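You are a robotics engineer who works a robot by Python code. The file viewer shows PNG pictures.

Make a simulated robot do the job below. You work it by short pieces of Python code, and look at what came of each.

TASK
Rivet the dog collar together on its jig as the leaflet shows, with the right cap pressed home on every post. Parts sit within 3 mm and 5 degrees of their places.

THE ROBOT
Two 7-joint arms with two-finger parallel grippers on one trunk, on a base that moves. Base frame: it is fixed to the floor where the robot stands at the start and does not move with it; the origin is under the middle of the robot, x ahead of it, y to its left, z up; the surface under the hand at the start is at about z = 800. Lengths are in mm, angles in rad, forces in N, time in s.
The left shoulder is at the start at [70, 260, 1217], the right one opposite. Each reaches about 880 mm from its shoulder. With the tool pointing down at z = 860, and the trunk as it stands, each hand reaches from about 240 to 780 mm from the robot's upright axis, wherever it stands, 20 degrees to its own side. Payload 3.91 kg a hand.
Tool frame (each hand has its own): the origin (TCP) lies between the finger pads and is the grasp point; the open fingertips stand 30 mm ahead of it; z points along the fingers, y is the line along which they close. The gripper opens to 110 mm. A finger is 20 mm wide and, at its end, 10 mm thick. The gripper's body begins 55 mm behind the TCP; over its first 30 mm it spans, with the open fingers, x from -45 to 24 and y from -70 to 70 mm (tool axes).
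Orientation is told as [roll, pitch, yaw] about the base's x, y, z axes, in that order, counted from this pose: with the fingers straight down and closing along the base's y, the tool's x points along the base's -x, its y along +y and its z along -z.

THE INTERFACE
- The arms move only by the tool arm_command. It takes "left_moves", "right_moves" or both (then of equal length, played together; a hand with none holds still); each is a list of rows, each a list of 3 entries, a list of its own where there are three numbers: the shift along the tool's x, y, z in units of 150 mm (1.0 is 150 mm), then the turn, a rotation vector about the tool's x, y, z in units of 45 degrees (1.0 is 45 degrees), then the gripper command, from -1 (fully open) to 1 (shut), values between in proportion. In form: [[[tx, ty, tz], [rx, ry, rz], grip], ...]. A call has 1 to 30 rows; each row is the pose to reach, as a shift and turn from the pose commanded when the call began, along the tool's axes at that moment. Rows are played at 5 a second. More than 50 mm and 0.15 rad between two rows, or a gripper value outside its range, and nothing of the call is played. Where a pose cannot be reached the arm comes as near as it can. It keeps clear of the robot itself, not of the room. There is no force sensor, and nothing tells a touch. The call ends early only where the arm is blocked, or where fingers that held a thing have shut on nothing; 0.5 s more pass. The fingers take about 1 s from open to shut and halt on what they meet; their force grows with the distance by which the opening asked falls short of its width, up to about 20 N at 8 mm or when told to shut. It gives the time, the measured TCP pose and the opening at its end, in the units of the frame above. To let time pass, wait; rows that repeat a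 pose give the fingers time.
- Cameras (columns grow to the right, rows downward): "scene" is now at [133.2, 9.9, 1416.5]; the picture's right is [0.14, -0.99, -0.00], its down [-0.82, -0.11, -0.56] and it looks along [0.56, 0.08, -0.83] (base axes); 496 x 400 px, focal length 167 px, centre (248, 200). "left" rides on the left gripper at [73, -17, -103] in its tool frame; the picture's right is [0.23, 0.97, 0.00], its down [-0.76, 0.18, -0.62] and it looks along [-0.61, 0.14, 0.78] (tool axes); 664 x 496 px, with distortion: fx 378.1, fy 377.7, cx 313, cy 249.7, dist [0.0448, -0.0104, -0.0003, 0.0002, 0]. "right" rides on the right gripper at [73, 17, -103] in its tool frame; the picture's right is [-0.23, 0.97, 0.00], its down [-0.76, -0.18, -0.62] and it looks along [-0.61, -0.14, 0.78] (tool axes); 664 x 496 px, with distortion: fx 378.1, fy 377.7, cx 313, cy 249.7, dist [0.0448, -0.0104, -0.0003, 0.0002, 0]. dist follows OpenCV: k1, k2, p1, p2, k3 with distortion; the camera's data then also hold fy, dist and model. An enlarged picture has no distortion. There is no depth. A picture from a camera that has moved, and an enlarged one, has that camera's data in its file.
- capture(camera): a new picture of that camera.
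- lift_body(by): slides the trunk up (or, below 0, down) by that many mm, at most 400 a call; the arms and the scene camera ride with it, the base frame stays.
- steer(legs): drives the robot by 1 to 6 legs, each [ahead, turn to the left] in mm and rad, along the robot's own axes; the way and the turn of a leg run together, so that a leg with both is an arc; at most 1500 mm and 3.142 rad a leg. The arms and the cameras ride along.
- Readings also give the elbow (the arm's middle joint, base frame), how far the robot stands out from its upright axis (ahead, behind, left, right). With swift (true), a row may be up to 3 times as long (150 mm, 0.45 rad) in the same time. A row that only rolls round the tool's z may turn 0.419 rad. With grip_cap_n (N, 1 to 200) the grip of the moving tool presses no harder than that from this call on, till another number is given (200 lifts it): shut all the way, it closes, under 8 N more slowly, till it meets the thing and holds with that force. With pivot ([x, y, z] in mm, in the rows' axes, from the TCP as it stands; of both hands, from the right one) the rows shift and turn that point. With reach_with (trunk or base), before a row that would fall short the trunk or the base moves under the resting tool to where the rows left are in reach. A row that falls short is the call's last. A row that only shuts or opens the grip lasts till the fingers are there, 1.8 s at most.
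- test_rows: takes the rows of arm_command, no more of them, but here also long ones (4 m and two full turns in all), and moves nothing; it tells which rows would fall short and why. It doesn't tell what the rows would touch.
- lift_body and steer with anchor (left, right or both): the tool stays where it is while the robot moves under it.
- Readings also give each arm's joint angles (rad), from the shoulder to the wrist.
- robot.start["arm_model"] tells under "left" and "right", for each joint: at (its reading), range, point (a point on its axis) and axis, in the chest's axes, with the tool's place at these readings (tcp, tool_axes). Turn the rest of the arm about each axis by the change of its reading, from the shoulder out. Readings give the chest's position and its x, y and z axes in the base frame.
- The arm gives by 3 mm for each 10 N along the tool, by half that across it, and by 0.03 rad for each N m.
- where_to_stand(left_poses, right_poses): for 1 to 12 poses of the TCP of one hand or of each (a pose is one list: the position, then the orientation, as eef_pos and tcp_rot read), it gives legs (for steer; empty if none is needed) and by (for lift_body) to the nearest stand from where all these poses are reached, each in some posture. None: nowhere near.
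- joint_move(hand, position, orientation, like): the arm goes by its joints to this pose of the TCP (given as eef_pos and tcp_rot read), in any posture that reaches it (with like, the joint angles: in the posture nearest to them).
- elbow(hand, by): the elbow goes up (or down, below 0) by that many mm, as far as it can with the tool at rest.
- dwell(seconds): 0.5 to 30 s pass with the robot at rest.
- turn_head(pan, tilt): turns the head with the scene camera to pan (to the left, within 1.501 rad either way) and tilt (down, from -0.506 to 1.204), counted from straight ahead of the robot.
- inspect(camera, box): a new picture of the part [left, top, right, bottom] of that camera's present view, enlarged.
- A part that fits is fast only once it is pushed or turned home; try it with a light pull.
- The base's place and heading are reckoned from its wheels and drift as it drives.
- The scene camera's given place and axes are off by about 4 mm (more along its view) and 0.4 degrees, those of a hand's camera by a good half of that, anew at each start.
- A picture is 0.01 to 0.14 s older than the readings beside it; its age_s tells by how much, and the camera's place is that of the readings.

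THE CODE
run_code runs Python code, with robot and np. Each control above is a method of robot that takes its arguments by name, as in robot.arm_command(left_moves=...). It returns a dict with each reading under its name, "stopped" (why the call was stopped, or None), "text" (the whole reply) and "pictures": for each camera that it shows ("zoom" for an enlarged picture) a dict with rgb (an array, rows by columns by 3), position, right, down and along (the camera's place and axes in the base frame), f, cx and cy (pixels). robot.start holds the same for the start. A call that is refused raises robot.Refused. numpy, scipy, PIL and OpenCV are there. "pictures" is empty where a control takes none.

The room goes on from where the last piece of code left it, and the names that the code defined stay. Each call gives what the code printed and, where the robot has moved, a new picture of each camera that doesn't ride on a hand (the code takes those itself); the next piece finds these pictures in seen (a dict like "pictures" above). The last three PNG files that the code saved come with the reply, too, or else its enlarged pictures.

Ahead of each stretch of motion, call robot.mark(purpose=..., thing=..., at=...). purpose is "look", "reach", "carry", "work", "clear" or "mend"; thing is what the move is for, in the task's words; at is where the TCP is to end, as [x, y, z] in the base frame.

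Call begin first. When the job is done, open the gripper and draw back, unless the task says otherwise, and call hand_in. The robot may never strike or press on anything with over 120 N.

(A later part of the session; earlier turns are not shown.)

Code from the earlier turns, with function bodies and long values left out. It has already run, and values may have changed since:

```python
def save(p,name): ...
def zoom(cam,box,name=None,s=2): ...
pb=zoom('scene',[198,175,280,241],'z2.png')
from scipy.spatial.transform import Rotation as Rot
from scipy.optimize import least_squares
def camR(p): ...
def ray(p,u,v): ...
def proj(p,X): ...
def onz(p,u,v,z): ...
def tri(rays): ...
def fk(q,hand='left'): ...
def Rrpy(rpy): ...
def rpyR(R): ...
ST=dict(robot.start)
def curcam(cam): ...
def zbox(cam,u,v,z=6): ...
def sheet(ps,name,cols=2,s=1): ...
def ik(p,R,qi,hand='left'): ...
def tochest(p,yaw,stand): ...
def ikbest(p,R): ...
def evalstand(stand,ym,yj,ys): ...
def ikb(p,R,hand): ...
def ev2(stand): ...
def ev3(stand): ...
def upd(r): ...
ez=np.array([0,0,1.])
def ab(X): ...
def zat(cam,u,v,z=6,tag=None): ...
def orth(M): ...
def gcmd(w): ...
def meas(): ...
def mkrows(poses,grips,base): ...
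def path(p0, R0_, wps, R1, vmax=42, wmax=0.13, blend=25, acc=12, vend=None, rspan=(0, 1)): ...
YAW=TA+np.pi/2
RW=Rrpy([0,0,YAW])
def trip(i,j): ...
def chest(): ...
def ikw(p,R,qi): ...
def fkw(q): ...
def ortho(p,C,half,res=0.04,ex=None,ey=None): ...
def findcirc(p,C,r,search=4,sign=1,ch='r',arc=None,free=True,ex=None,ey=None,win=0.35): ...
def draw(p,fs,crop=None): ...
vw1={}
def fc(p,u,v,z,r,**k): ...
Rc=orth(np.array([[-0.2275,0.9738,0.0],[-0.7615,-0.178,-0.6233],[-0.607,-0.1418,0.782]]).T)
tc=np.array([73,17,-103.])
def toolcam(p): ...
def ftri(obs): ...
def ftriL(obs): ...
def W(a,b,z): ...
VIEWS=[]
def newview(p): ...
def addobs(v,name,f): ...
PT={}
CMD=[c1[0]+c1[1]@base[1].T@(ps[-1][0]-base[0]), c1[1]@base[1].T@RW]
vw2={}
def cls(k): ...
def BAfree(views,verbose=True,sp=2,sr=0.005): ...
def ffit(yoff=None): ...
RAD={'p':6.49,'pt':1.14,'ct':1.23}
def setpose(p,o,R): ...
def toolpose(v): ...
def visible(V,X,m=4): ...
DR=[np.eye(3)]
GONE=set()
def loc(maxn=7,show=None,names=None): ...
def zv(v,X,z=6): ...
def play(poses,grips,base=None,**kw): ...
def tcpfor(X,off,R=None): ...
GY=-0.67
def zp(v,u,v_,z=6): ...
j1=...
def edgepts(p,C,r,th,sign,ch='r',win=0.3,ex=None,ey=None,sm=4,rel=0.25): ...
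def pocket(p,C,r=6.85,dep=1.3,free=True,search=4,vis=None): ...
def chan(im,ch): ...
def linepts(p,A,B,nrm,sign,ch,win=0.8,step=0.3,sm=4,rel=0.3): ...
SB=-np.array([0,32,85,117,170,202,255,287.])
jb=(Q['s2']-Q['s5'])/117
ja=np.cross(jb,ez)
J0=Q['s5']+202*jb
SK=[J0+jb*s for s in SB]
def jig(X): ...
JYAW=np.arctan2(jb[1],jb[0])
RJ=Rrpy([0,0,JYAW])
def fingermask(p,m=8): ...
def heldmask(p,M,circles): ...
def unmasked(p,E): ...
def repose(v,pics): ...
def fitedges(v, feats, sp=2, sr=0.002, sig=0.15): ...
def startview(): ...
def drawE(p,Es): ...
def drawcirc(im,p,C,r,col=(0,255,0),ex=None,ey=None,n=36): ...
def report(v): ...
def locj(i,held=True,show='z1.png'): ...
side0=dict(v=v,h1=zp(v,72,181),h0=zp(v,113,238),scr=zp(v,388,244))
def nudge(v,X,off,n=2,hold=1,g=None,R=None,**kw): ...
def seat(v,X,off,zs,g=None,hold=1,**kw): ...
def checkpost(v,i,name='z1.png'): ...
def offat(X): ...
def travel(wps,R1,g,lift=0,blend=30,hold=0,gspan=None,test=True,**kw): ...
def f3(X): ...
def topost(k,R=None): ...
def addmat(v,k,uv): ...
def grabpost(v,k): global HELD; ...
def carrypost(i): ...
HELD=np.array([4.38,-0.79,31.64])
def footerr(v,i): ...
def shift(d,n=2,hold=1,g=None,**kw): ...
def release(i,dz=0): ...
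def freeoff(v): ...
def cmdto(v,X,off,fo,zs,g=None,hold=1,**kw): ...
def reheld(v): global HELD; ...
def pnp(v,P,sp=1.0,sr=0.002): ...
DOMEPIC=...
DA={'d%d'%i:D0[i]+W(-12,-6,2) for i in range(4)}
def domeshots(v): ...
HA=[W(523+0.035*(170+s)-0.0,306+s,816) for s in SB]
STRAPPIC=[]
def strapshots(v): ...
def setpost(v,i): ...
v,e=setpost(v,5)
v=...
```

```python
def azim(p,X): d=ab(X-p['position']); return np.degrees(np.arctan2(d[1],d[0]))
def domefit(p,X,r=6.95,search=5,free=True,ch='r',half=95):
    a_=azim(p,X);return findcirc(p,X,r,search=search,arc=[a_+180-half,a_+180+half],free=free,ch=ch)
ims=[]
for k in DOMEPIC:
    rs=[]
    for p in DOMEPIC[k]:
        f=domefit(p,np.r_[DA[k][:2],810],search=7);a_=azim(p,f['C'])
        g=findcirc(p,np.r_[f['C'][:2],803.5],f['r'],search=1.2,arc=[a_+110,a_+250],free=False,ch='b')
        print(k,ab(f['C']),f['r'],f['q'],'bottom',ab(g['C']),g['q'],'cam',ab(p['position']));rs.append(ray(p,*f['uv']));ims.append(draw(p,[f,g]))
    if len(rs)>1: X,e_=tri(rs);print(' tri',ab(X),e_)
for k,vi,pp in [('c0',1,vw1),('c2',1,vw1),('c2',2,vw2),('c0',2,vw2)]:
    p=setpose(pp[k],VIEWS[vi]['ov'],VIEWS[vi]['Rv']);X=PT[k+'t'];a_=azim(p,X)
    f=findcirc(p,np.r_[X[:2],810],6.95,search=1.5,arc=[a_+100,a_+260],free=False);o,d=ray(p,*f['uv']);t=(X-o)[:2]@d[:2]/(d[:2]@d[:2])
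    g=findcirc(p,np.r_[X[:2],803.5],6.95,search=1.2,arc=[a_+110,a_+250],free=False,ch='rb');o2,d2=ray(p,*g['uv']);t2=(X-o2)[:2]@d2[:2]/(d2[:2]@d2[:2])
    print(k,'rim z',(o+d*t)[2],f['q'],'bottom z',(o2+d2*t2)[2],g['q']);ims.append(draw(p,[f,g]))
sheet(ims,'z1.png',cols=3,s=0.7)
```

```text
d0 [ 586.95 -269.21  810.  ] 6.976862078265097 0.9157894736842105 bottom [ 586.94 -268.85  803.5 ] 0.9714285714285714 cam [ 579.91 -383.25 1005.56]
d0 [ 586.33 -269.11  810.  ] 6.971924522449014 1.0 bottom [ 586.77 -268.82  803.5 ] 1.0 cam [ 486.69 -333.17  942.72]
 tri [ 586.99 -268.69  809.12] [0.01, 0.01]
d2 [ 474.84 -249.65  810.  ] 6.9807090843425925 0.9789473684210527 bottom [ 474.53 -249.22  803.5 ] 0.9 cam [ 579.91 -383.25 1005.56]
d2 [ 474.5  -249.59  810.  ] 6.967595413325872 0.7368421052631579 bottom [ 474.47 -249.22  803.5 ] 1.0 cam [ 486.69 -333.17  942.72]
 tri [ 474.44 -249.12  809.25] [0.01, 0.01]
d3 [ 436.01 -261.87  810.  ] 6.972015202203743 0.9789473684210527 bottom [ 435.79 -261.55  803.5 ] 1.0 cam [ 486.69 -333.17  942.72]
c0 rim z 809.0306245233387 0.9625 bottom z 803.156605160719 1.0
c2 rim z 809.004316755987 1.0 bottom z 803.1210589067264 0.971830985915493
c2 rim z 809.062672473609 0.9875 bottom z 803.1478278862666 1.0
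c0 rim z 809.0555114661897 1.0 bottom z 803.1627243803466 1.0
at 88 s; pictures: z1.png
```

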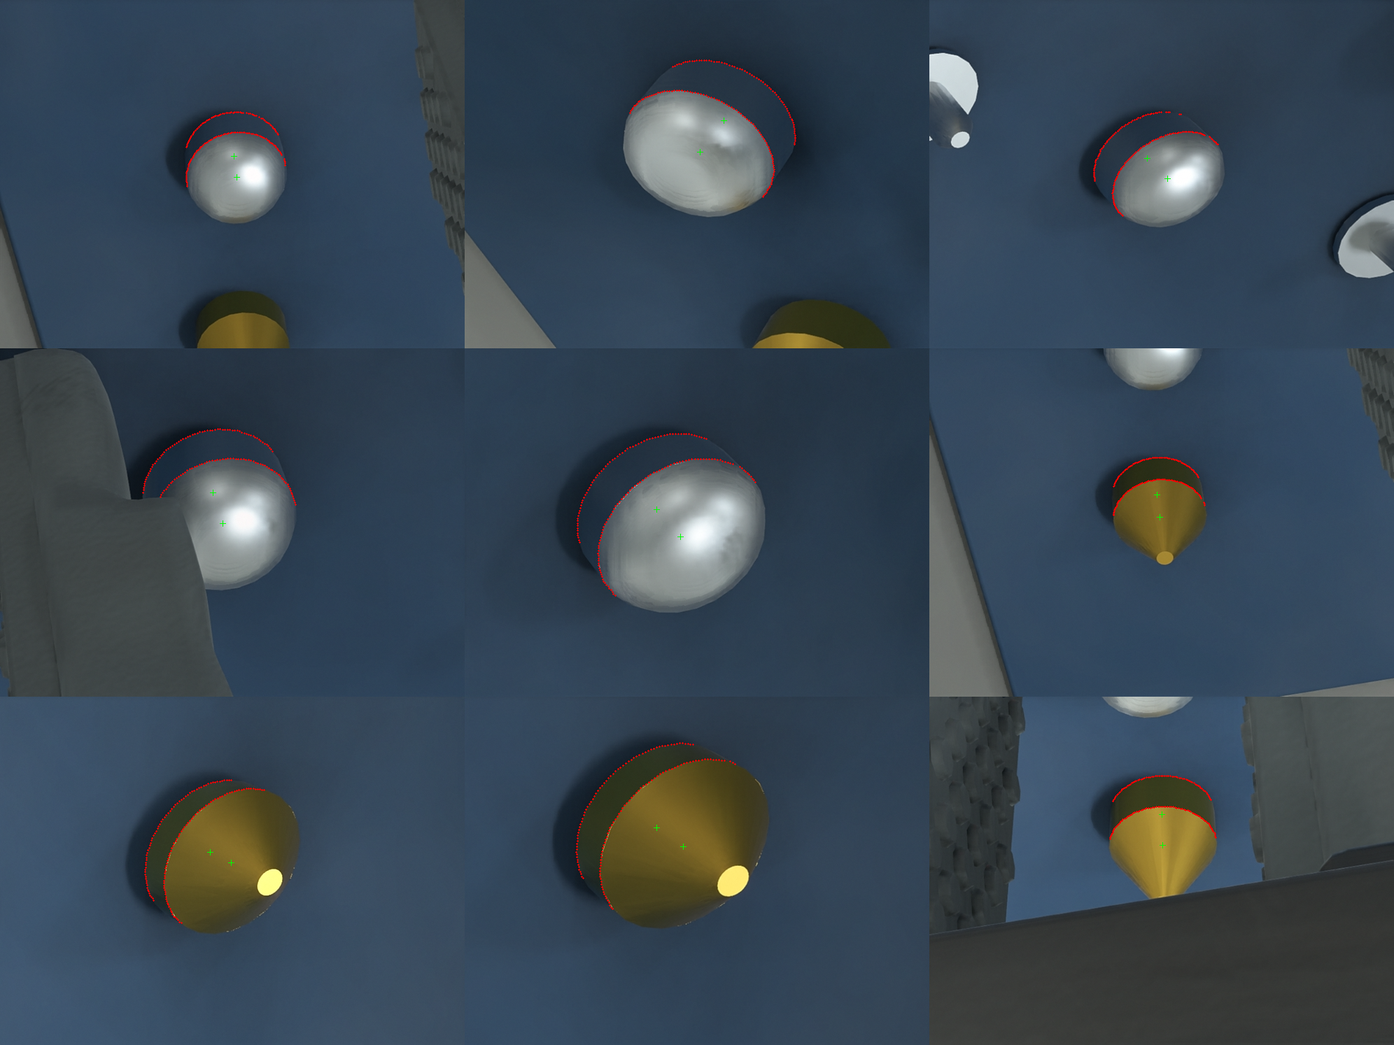

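```python
for k in ['d0','d2','d3']:
    f=domefit(DOMEPIC[k][-1],np.r_[DA[k][:2],809.2],search=7);PT[k]=f['C'];print(k,ab(f['C']),f['r'])
for i in range(4): PT['c%d'%i]=np.r_[PT['c%dt'%i][:2],809.2]
RAD['d']=RAD['c']=7.01
def loc(maxn=7,show=None,names=None):
    V=curcam('right');v=newview(V);v['cmd']=tuple(CMD);Rp=v['R']@DR[0];V=setpose(V,v['pos'],Rp);pics={};dr={}
    ks=[k for k in (names or PT) if k[:2] not in GONE and k not in GONE and visible(V,PT[k])]
    ks.sort(key=lambda k:np.linalg.norm(PT[k]-ST['right_eef_pos']))
    for k in ks:
        if k[:2] not in pics:
            if len(pics)>=maxn: continue
            pics[k[:2]]=setpose(zat('right',*proj(V,PT[k])),v['pos'],Rp)
        p=pics[k[:2]];r=RAD[cls(k)];f=domefit(p,PT[k],r,search=2.5) if r>6.9 else findcirc(p,PT[k],r,search=3)
        if f and f['q']>(0.55 if 3<r<6.9 else 0.8) and abs(f['r']-r)<0.1: addobs(v,k,f);dr.setdefault(k[:2],[]).append(f)
    pnp(v,PT);o,R=toolpose(v);v['V']=setpose(V,v['ov'],v['Rv'])
    if len(v['obs'])>=2: v['med']=0
    print('loc',ab(o),(rpyR(R)-[0,0,YAW])*1000,list(v['obs']),'err px %.2f'%v['err'],'read-vis',ab(v['tcp']-o),'cam-vis',ab(v['pos']-Rp@Rc.T@tc-o))
    if show: sheet([draw(pics[k],dr.get(k,[])) for k in pics],show,cols=3,s=0.6)
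    return v
v=topost('p7');domeshots(v);grabpost(v,'p7');v=carrypost(6);strapshots(v)
v,e=setpost(v,6)
if e[2]<0.9: v=release(6,e[2])
```

```text
d0 [ 586.93 -268.72  809.2 ] 7.014057011010835
d2 [ 474.43 -249.08  809.2 ] 7.011071624324134
d3 [ 435.7  -261.44  809.2 ] 7.013477640998431
Traceback (most recent call last):
  File "code55", line 21, in <module>
    v=topost('p7');domeshots(v);grabpost(v,'p7');v=carrypost(6);strapshots(v)
  File "code39", line 21, in topost
    travel([W(465,-110,890),tg+ez*42,tg],R,gcmd(20),lift=38,blend=25)
    ~~~~~~^^^^^^^^^^^^^^^^^^^^^^^^^^^^^^^^^^^^^^^^^^^^^^^^^^^^^^^^^^^
  File "code39", line 15, in travel
    if 'every row' not in t: raise Exception(t)
                             ^^^^^^^^^^^^^^^^^^
Exception: right hand would fall short: row 10, 11, 12, 13 (row 10: joint 3, 4 at its end (1 is at the shoulder); short by 42.0 mm and 0.0 rad; another posture of the arm reaches the last pose; with reach_with the robot looks for a place from which the rows are in reach)
at 88 s; pictures: scene
```

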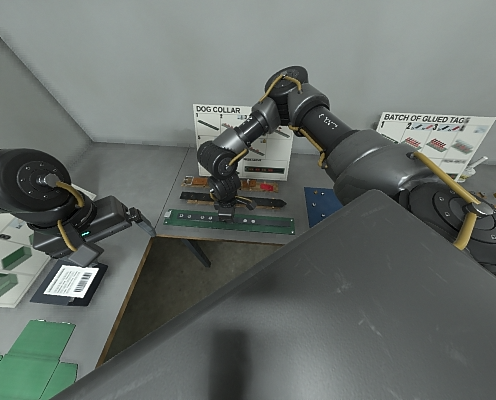

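```python
def dry(wps,R1,lift=0,blend=30):
    dp,dr=offat(wps[-1]);W_=([CMD[0]+ez*lift] if lift else [])+[np.asarray(w)+dp for w in wps]
    ps=path(CMD[0],CMD[1],W_,Rot.from_rotvec(dr).as_matrix()@R1,blend=blend,vend=7)
    return len(ps),robot.test_rows(right_moves=mkrows(ps,[0.]*len(ps),tuple(CMD)))['text']
for k in ['p7','p6']:
    tg=tcpfor(PT[k],[5,GY,35],RW)
    print(k,dry([W(490,-110,885),W(480,-215,880),tg+ez*30,tg],RW,38,25))
    print(k,dry([W(495,-120,880),tg+ez*30,tg],RW,38,25))
```

```text
p7 (17, 'every row is in reach')
p7 (16, 'every row is in reach')
p6 (15, 'every row is in reach')
p6 (15, 'every row is in reach')
at 88 s; pictures: scene
```

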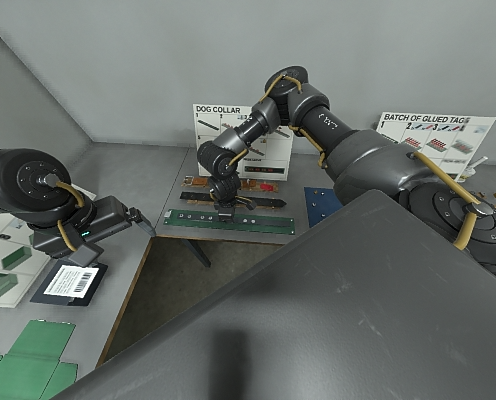

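```python
def topost(k):
    tg=tcpfor(PT[k],[5,GY,35],RW);robot.mark(purpose='reach',thing='post',at=f3(tg-ez*3))
    travel([W(495,-120,880),tg+ez*30,tg],RW,gcmd(20),lift=38,blend=25)
    v=loc();o,R=toolpose(v);print('post in tool',R.T@(PT[k]-o));return v
def carrypost(i):
    tg=tcpfor(SK[i]+ez*6,HELD,RJ);robot.mark(purpose='carry',thing='post',at=f3(tg-ez*6))
    travel([W(497,-125,882),tg+ez*24-jb*12,tg],RJ,1,lift=36,blend=25,hold=1)
    return locj(i)
v=topost('p7');domeshots(v);grabpost(v,'p7');v=carrypost(6);strapshots(v)
v,e=setpost(v,6)
if e[2]<0.9: v=release(6,e[2])
```

```text
t 91.9 abz [ 433.38 -288.37  840.  ] err [ 0.98 -1.42 -1.88] rot [-0.005, 0.004, 1.75] w 19.7 q [ 1.45  1.75 -2.08  2.43 -1.11 -0.46  1.19] ch [6.3, 7.1, 1217.7] ["right joints allow a turn about the tool's z of: [1.745, -4.189]"]
loc [ 431.96 -286.62  839.5 ] [-3.72  0.52  1.01] ['p7t', 'p7', 'd3', 'c3', 'p6', 'c2t', 'c2', 'c0'] err px 0.77 read-vis [ 1.42 -1.75  0.5 ] cam-vis [ 0.17 -1.68 -0.12]
post in tool [ 5.08 -0.07 34.29]
t 92.8 abz [ 431.53 -287.93  838.7 ] err [ 0.26 -1.43  0.89] rot [-0.004, 0.004, 1.75] w 3.7 q [ 1.45  1.75 -2.09  2.43 -1.1  -0.46  1.19] ch [6.3, 7.1, 1217.7] ["right joints allow a turn about the tool's z of: [1.745, -4.189]"]
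loc [ 430.69 -286.67  838.29] [-2.19  0.19  1.08] ['c3', 'c2t', 'c2', 'c0'] err px 0.28 read-vis [ 0.84 -1.26  0.41] cam-vis [-0.08 -0.74 -0.59]
held [ 4.82 -0.76 33.08] q 0.98 tip [ 4.74 -0.85 21.3 ] q 0.60
t 96.5 abz [421.86  70.31 860.8 ] err [-0.91 -1.76 -1.89] rot [-0.006, 0.005, 1.733] w 3.7 q [ 1.59  0.45 -2.    2.25 -1.24 -0.25  2.39] ch [7.1, 7.0, 1217.0] ["right joints allow a turn about the tool's z of: [0.524, -5.236]"]
locj [  -0.6  -251.05   39.92] [-3.47  1.62  2.62] n 550 med 0.020 read-vis [0.45 0.31 0.35] cam-vis [ 0.94  1.27 -0.02] cmd-vis [1.36 2.07 2.24]
tip in tool [ 4.69 -0.85 21.28] q 0.64
foot top - pocket rim [ 0.29 -0.92  6.84]
held now [ 4.82 -0.82 32.83] was [ 4.82 -0.76 33.08]
t 97.6 abz [422.48  72.03 854.5 ] err [-0.02 -0.65 -0.88] rot [-0.006, 0.006, 1.734] w 3.7 q [ 1.58  0.44 -2.    2.24 -1.23 -0.26  2.39] ch [7.4, 6.8, 1217.0] ["right joints allow a turn about the tool's z of: [0.524, -5.236]"]
locj [  -1.24 -250.12   32.79] [-2.85  4.68  1.87] n 447 med 0.019 read-vis [1.69 1.09 1.18] cam-vis [ 1.43  1.1  -0.18] cmd-vis [1.71 1.74 2.06]
tip in tool [ 4.83 -0.82 21.03] q 0.64
foot top - pocket rim [-0.32 -0.09 -0.01]
final [-0.31 -0.09 -0.01]
t 98.4 abz [422.73  72.9  852.9 ] err [ 0.24  0.22 -2.48] rot [-0.006, 0.006, 1.734] w 19.6 q [ 1.57  0.44 -2.    2.23 -1.23 -0.26  2.38] ch [7.3, 6.7, 1217.0] ["right joints allow a turn about the tool's z of: [0.524, -5.236]"]
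locj [  -0.85 -249.84   32.2 ] [-2.27  3.26  2.47] n 453 med 0.019 read-vis [1.56 1.69 0.17] cam-vis [-0.36  0.41  1.2 ] cmd-vis [1.32 1.47 2.65]
foot [-0.33 -0.01  0.  ] r 6.50 q 1.00 tip [-0.34 -0.01 11.8 ] r 1.14 q 0.76
at 98 s; pictures: scene, z0.png, z1.png, z2.png
```

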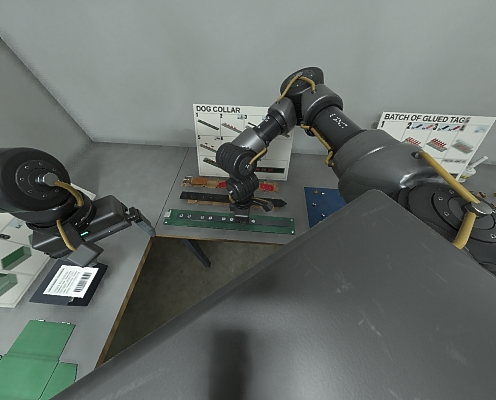

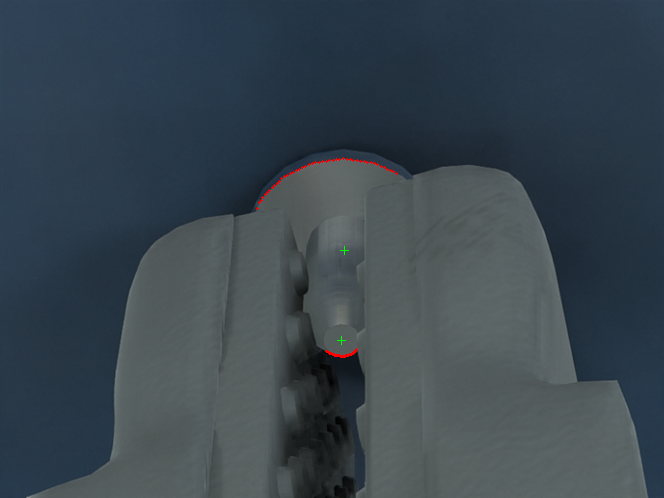

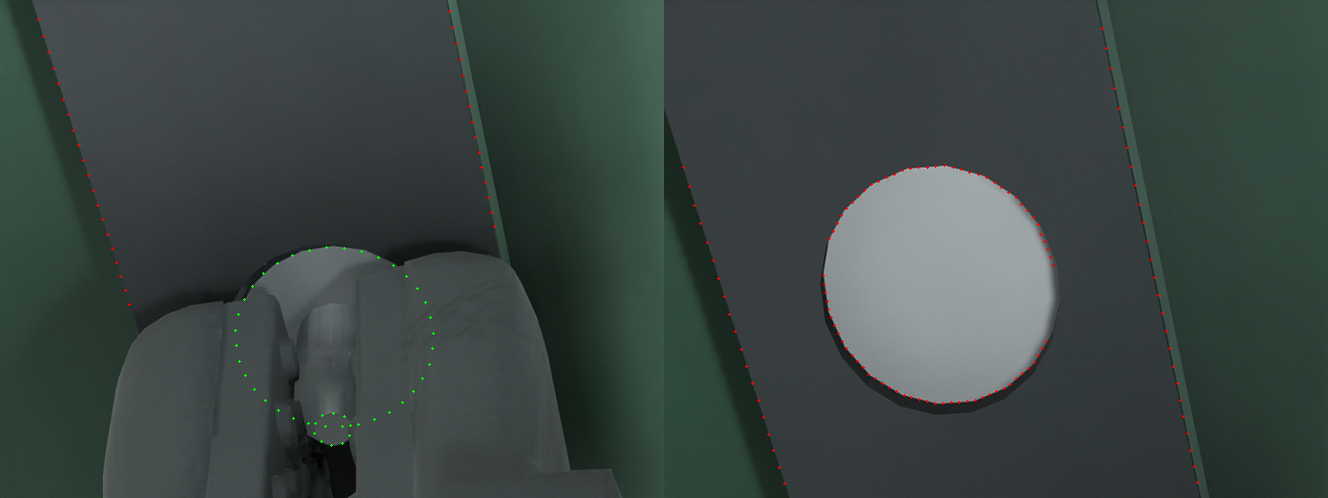

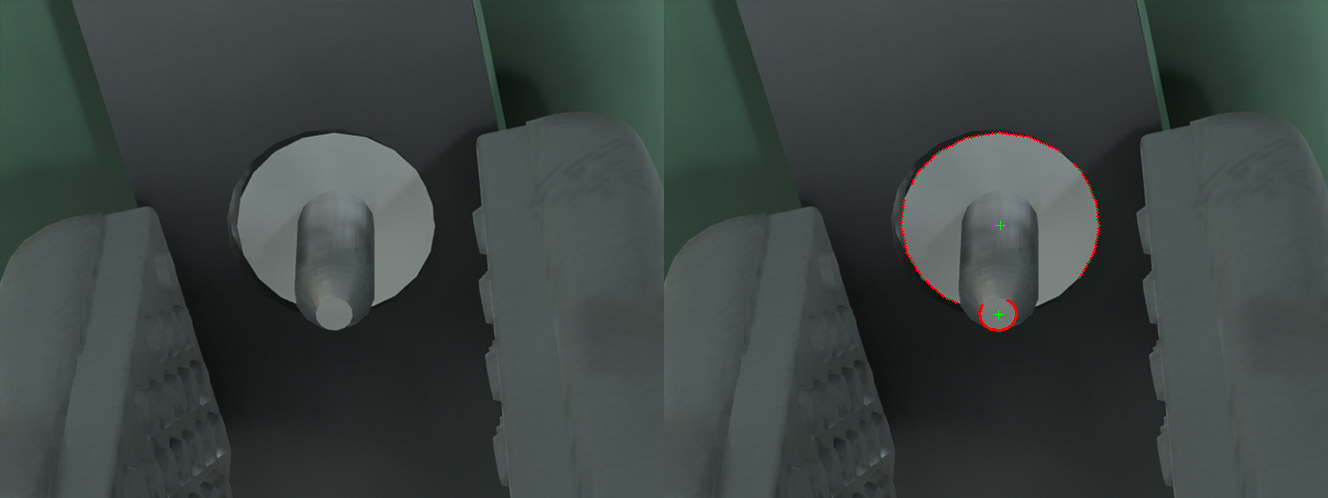

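```python
v=topost('p6');domeshots(v)
if DOMEPIC['d1']:
    f=domefit(DOMEPIC['d1'][-1],np.r_[DA['d1'][:2],809.2],search=7);PT['d1']=f['C'];print('d1',ab(f['C']),f['r'],f['q'])
grabpost(v,'p6');v=carrypost(7);strapshots(v);reheld(v);save(v['V'],'z2.png')
```

```text
t 101.7 abz [ 440.18 -224.97  839.1 ] err [-0.39 -0.92 -3.02] rot [-0.002, 0.001, 1.753] w 19.6 q [ 1.79  1.46 -2.47  2.47 -1.08 -0.5   1.49] ch [6.9, 5.3, 1218.9] ["right joints allow a turn about the tool's z of: [1.396, -4.363]"]
loc [ 439.44 -223.75  838.55] [ 1.25 -1.67  2.71] ['p6t', 'p6', 'd3', 'd2'] err px 0.13 read-vis [ 0.74 -1.21  0.55] cam-vis [-0.72 -0.98 -0.18]
post in tool [ 5.21 -0.95 33.32]
d1 [ 524.14 -220.17  809.2 ] 7.0213275403366255 1.0
t 102.7 abz [ 438.81 -226.34  838.8 ] err [-0.8  -2.58  0.98] rot [0.001, 0.0, 1.748] w 3.8 q [ 1.8   1.47 -2.46  2.47 -1.09 -0.5   1.49] ch [7.1, 4.9, 1218.9] ["right joints allow a turn about the tool's z of: [1.396, -4.363]"]
loc [ 439.83 -224.64  839.13] [ 3.64 -2.57  2.52] ['d3', 'd2', 'd1'] err px 0.12 read-vis [-1.02 -1.71 -0.33] cam-vis [0.19 0.4  0.71]
held [ 4.12 -0.81 33.91] q 0.98 tip [ 4.03 -0.81 22.13] q 0.56
t 105.8 abz [420.95  38.87 860.6 ] err [-1.04 -0.65 -2.61] rot [0.002, 0.005, 1.731] w 3.8 q [ 1.65  0.49 -2.12  2.33 -1.14 -0.29  2.39] ch [7.0, 6.1, 1218.2] ["right joints allow a turn about the tool's z of: [0.524, -5.236]"]
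locj [  -1.23 -282.54   39.18] [ 2.64 -0.07  1.69] n 318 med 0.001 read-vis [0.78 0.35 0.89] cam-vis [0.18 0.22 0.86] cmd-vis [1.82 1.   3.5 ]
tip in tool [ 4.11 -0.82 22.11] q 0.57
foot top - pocket rim [-0.51  0.34  5.26]
at 106 s; pictures: scene, z0.png, z1.png, z2.png
```

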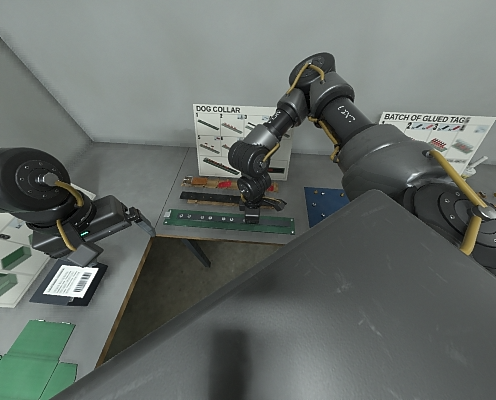

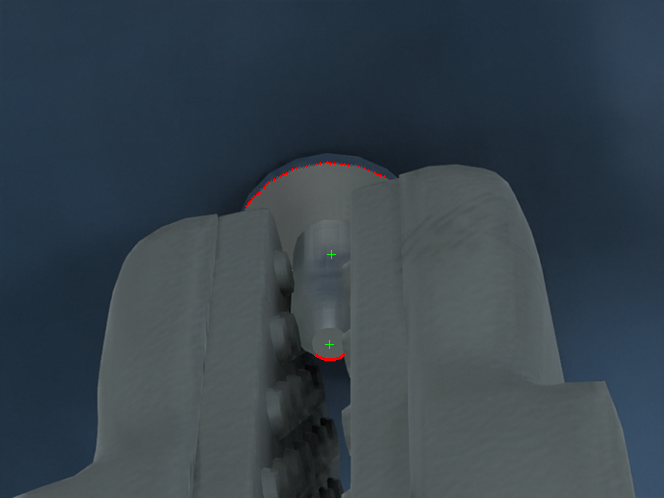

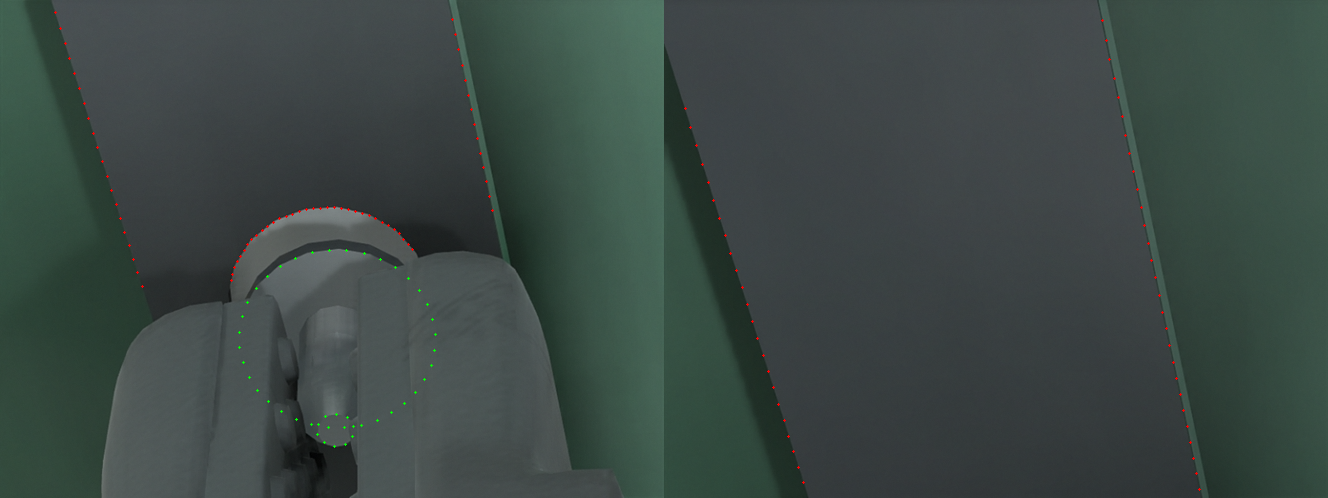

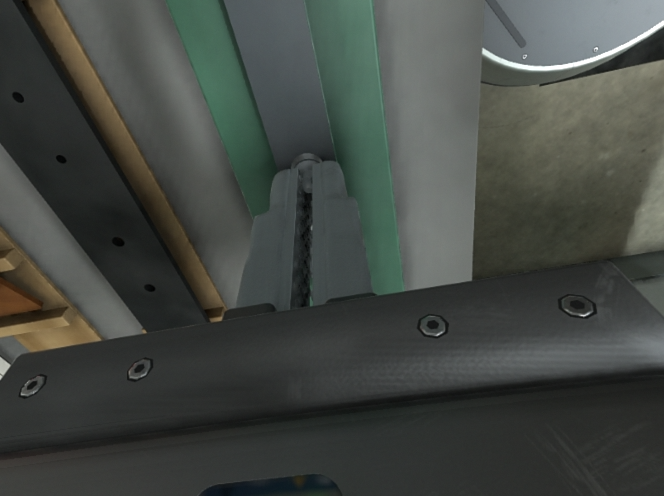

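```python
PLATEPIC=[zp(v,*uv) for uv in [(185,45),(232,160),(378,45),(393,230)]]
lm0={k:zp(v,*uv) for k,uv in dict(a=(55,97),b=(62,158),c=(118,241),d=(150,288)).items()}
fo=freeoff(v);cmdto(v,SK[7],HELD,fo,[4,2.8,1.2,-0.5]);v=locj(7);v['contact']=True;reheld(v);e=footerr(v,7);print(e)
```

```text
t 106.9 abz [422.17  39.46 856.5 ] err [-0.15  0.17 -0.63] rot [0.001, 0.005, 1.733] w 3.8 q [ 1.64  0.49 -2.12  2.32 -1.14 -0.3   2.38] ch [7.1, 6.1, 1218.2] ["right joints allow a turn about the tool's z of: [0.524, -5.236]"]
locj [  -1.13 -282.19   33.83] [2.18 2.56 2.06] n 251 med 0.003 read-vis [1.9  0.59 2.14] cam-vis [ 1.04 -0.38  1.01] cmd-vis [2.05 0.43 2.76]
tip in tool [ 4.13 -0.82 22.07] q 0.57
foot top - pocket rim [-0.38  0.61 -0.03]
[-0.38  0.61 -0.02]
at 107 s; pictures: scene, z1.png
```

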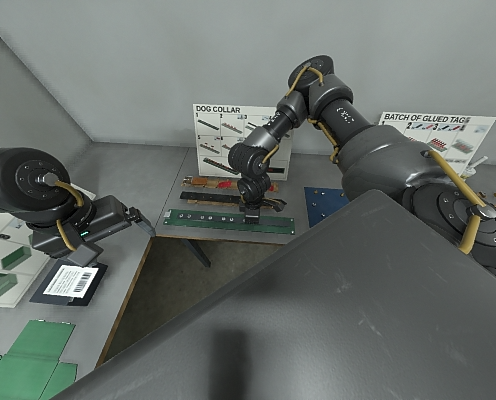

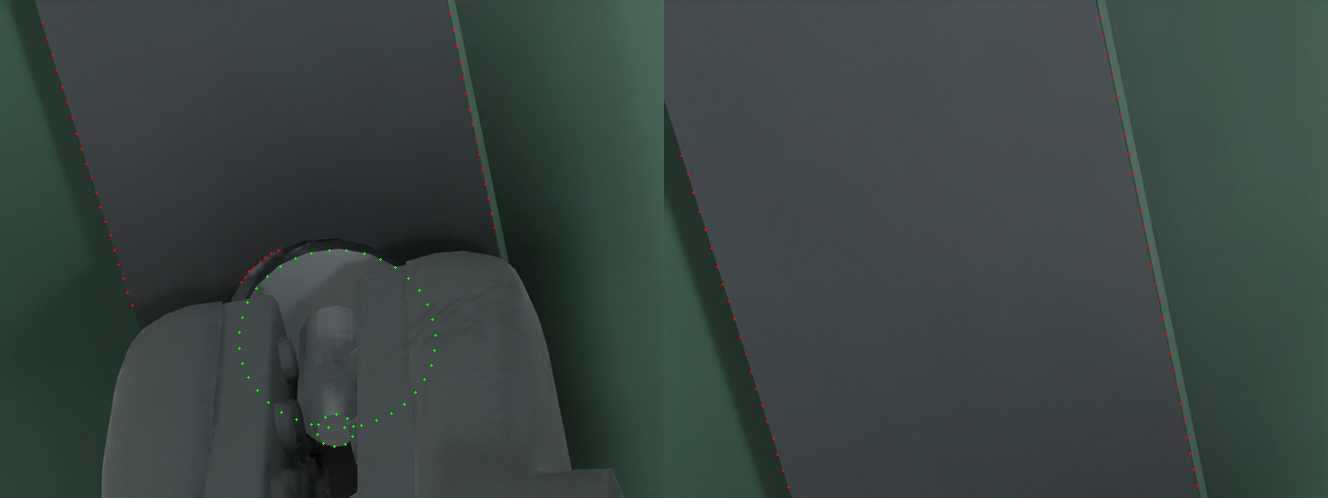

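```python
v=release(7,0)
def holefit(p,X,r=2.8,search=6,ch='m',ex=None,ey=None,sign=-1,free=True):
    f=findcirc(p,X,r,search=search,sign=sign,ch=ch,ex=ex,ey=ey,free=free);return f
ims=[];rs={}
SP=STRAPPIC+[(5,j1['h5']),(4,j1['h4']),(3,j1['h32']),(2,j1['h1']),(1,side0['h1']),(0,side0['h0'])]
for j,p in SP:
    X=onz(p,332,249,816) 
    f=holefit(p,X,search=14,ch='b');print(j,ab(f['C']),round(f['r'],2),round(f['q'],2),ab(p['position']));ims.append(draw(p,[f]))
sheet(ims,'z1.png',cols=4,s=0.55)
SC=curcam('scene');sheet([zat('scene',*proj(SC,W(480,b_,820))) for b_ in (280,30)],'z3.png',s=1.6)
```

```text
t 107.5 abz [422.27  38.33 854.3 ] err [-0.05 -0.97 -2.83] rot [0.003, 0.005, 1.725] w 20.0 q [ 1.64  0.49 -2.12  2.32 -1.14 -0.3   2.39] ch [6.9, 6.2, 1218.2] ["right joints allow a turn about the tool's z of: [0.524, -5.236]"]
no coarse fix
locj [  -1.13 -282.57   33.76] [ 4.9   2.08 -6.55] n 229 med 0.000 read-vis [ 2.   -0.16  0.01] cam-vis [0.15 0.01 0.86] cmd-vis [2.05 0.81 2.83]
foot [-0.1  0.1  0. ] r 6.49 q 1.00 tip [-0.1   0.11 11.8 ] r 1.14 q 0.73
2 [526.11 220.97 816.  ] 2.91 1.0 [404.55  83.9  962.68]
3 [537.43 188.26 816.  ] 2.82 0.48 [404.55  83.9  962.68]
4 [523.22 136.73 816.  ] 2.91 1.0 [404.55  83.9  962.68]
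5 [501.13 115.82 816.  ] 2.51 0.28 [404.55  83.9  962.68]
3 [521.59 200.08 816.  ] 2.71 0.42 [403.08  50.19 962.98]
4 [523.16 136.35 816.  ] 2.91 0.98 [403.08  50.19 962.98]
5 [508.83 101.21 816.  ] 2.74 0.43 [403.08  50.19 962.98]
4 [523.14 135.85 816.  ] 2.9 0.99 [402.85  -2.54 963.51]
5 [521.71  96.65 816.  ] 2.75 0.45 [402.85  -2.54 963.51]
6 [520.2   51.69 816.  ] 2.91 1.0 [402.85  -2.54 963.51]
7 [497.87  23.71 816.  ] 2.51 0.19 [402.85  -2.54 963.51]
5 [512.49 113.89 816.  ] 2.77 0.32 [402.17 -34.18 962.75]
6 [520.2   51.35 816.  ] 2.9 1.0 [402.17 -34.18 962.75]
7 [518.7    7.82 816.  ] 1.92 1.0 [402.17 -34.18 962.75]
5 [521.72  83.9  816.  ] 2.92 0.8 [ 424.35   56.55 1003.  ]
4 [523.53 136.44 816.  ] 2.91 0.98 [ 424.35   56.55 1003.  ]
3 [524.58 168.17 816.  ] 2.91 1.0 [ 424.35   56.55 1003.  ]
2 [526.36 220.65 816.  ] 2.89 1.0 [ 424.35   56.55 1003.  ]
1 [528.74 306.49 816.  ] 2.9 1.0 [409.91 254.12 961.61]
0 [529.84 338.13 816.  ] 2.9 0.75 [409.91 254.12 961.61]
at 108 s; pictures: scene, z2.png, z1.png, z3.png
```

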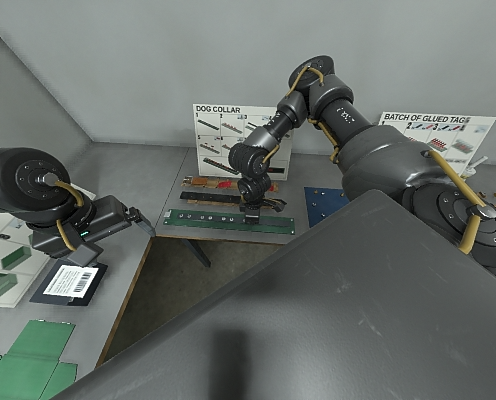

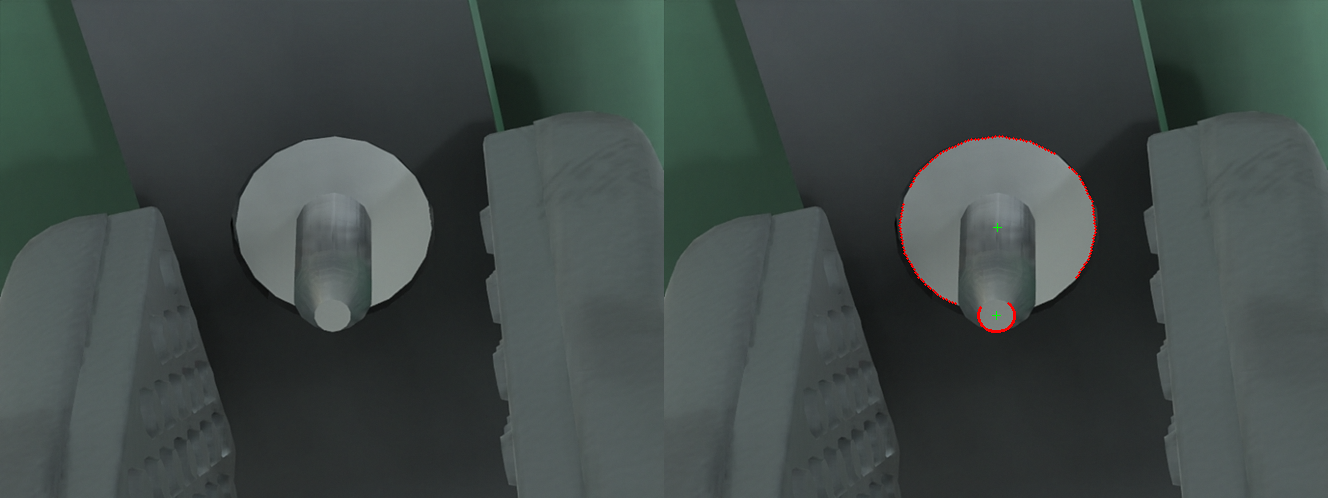

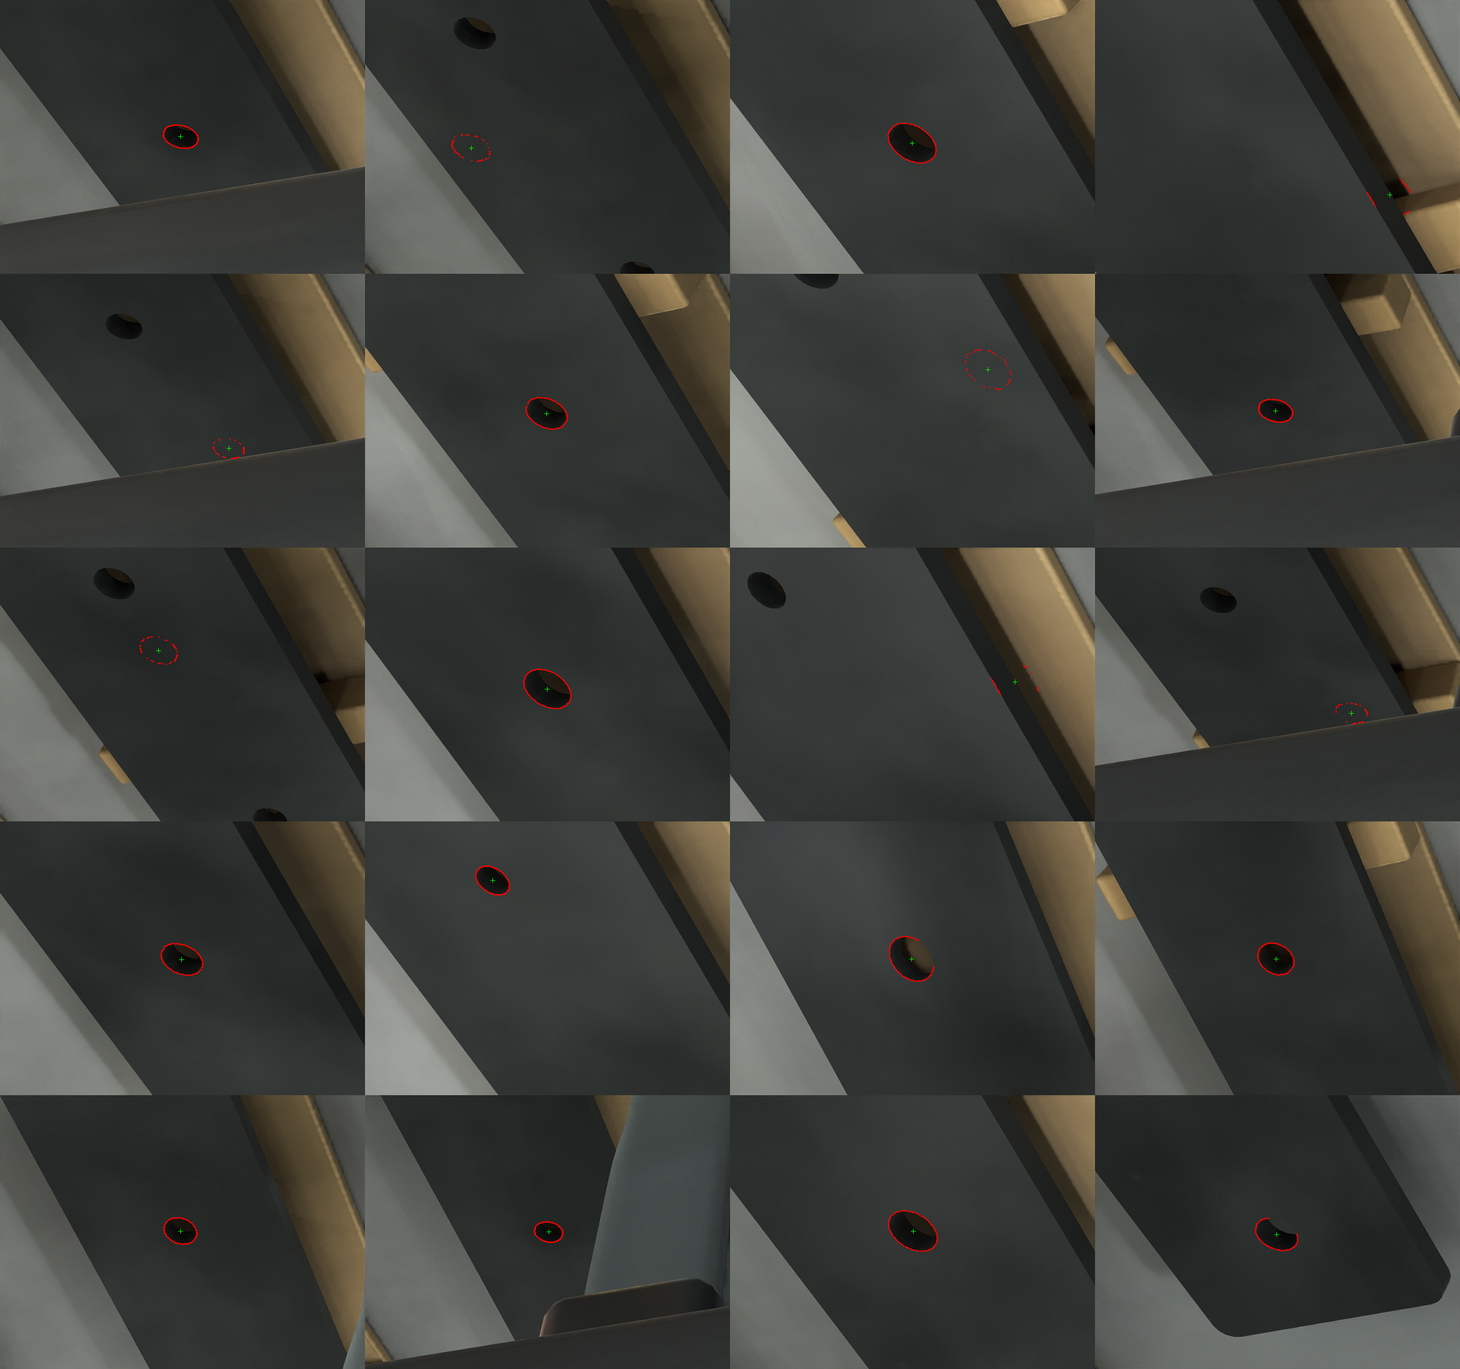

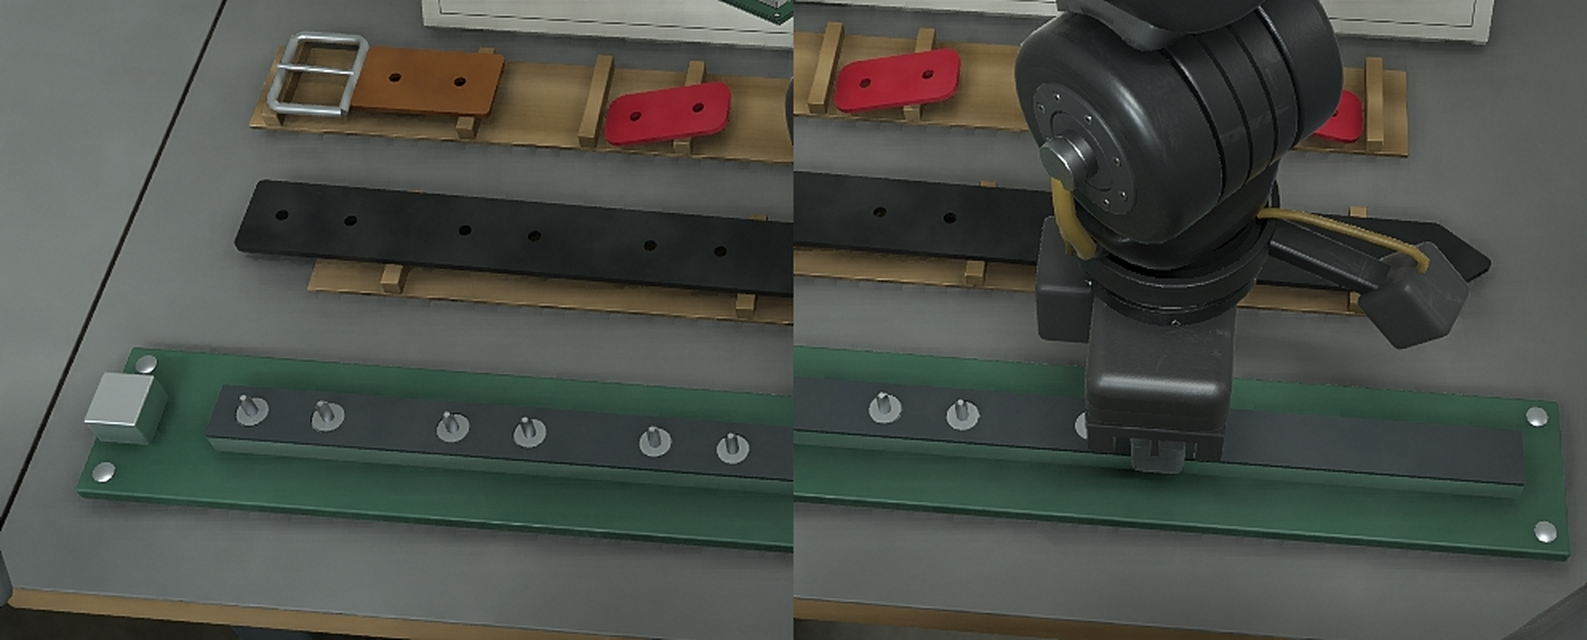

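```python
HB=[W(523.2+0.0335*(s+202),136.6+(s+202),816) for s in SB]
obs=[]
for _,p in SP+[(0,q) for q in lm0.values()]:
    for j,X in enumerate(HB):
        u,w=proj(p,X)
        if 50<u<610 and 45<w<450:
            f=holefit(p,X,2.9,search=2.5,ch='b')
            if f and f['q']>0.7 and abs(f['r']-2.9)<0.08: obs.append((j,p,f['uv']))
def smodel(x): d=np.array([np.cos(x[3]),np.sin(x[3]),x[4]]); return [x[:3]+d*(s+202) for s in SB]
s=least_squares(lambda x:np.concatenate([proj(p,smodel(x)[j])-uv for j,p,uv in obs]),np.r_[HB[5],YAW-0.033,0],x_scale='jac')
print(len(obs),ab(s.x[:3]),s.x[3]-JYAW,s.x[4],np.abs(s.fun).max(),s.fun.std())
H5=s.x[:3];SYAW=s.x[3];sb=np.array([np.cos(SYAW),np.sin(SYAW),0]);sa=np.cross(sb,ez)
for p in [j1['h5'],j1['h4'],STRAPPIC[2][1]]:
    E=linepts(p,H5+sa*17.5-sb*200,H5+sa*17.5+sb*200,sa,-1,'m',win=2.5);hw=np.median((E-H5)@sa)
    E2=linepts(p,H5-sa*hw-sb*200,H5-sa*hw+sb*200,-sa,1,'m',win=0.8)
    E3=linepts(p,H5-sa*hw-sb*200-ez*4,H5-sa*hw+sb*200-ez*4,-ez,-1,'r',win=2)
    print('half width',hw,np.median((E2-H5)@sa),'thick',np.median((E3-H5)[:,2]))
def sf(X): X=X-H5; return np.array([X@sa,X@sb,X[2]])
print('rib',[sf(onz(j1['h4'],u,w,H5[2]-4)) for u,w in [(570,70),(492,85),(48,180),(5,105)]])
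print('end',sf(onz(side0['h0'],1330/.55-1992,1320/.55-1992,H5[2])))
print('tip',np.linalg.norm(onz(pb,784/2,335/2,818)-onz(pb,337/2,343/2,818)))
ims=[]
for p,s_ in zip(PLATEPIC,[1,1,-1,-1]):
    A=J0+ja*s_*34-ez*14;E=linepts(p,A,A-jb*450,ja*s_,1,'gr',win=4);print(s_,np.median(jig(E),0),jig(E)[:,0].std(),jig(p['position']));ims.append(drawE(p,[E]))
sheet(ims,'z1.png')
```

```text
18 [524.26 137.14 814.59] -0.014767644271622471 -0.00025751945802977925 1.782759625739061 0.7055520918477076
half width 19.019999999999996 -19.039999999999992 thick -4.100000000000023
half width 19.019999999999992 -19.019999999999968 thick -4.019999999999982
half width 19.160000000000004 -19.00000000000002 thick -3.7799999999999727
rib [array([-26.45, -10.74,  -4.  ]), array([-19.14, -10.78,  -4.  ]), array([ 24.23, -10.08,  -4.  ]), array([ 24.34, -17.59,  -4.  ])]
end [  0.67 218.55   0.  ]
tip 158.21716379161072
1 [  34.5  -337.12  -14.  ] 0.01117285653451236 [ -17.84 -355.58  142.21]
1 [  34.52 -290.74  -14.  ] 0.01876418595506232 [ -17.84 -355.58  142.21]
-1 [ -34.76 -321.36  -14.  ] 0.00999753055928129 [ -17.84 -355.58  142.21]
-1 [ -34.72 -235.21  -14.  ] 0.011717552562820166 [ -17.84 -355.58  142.21]
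at 108 s; pictures: z1.png
```

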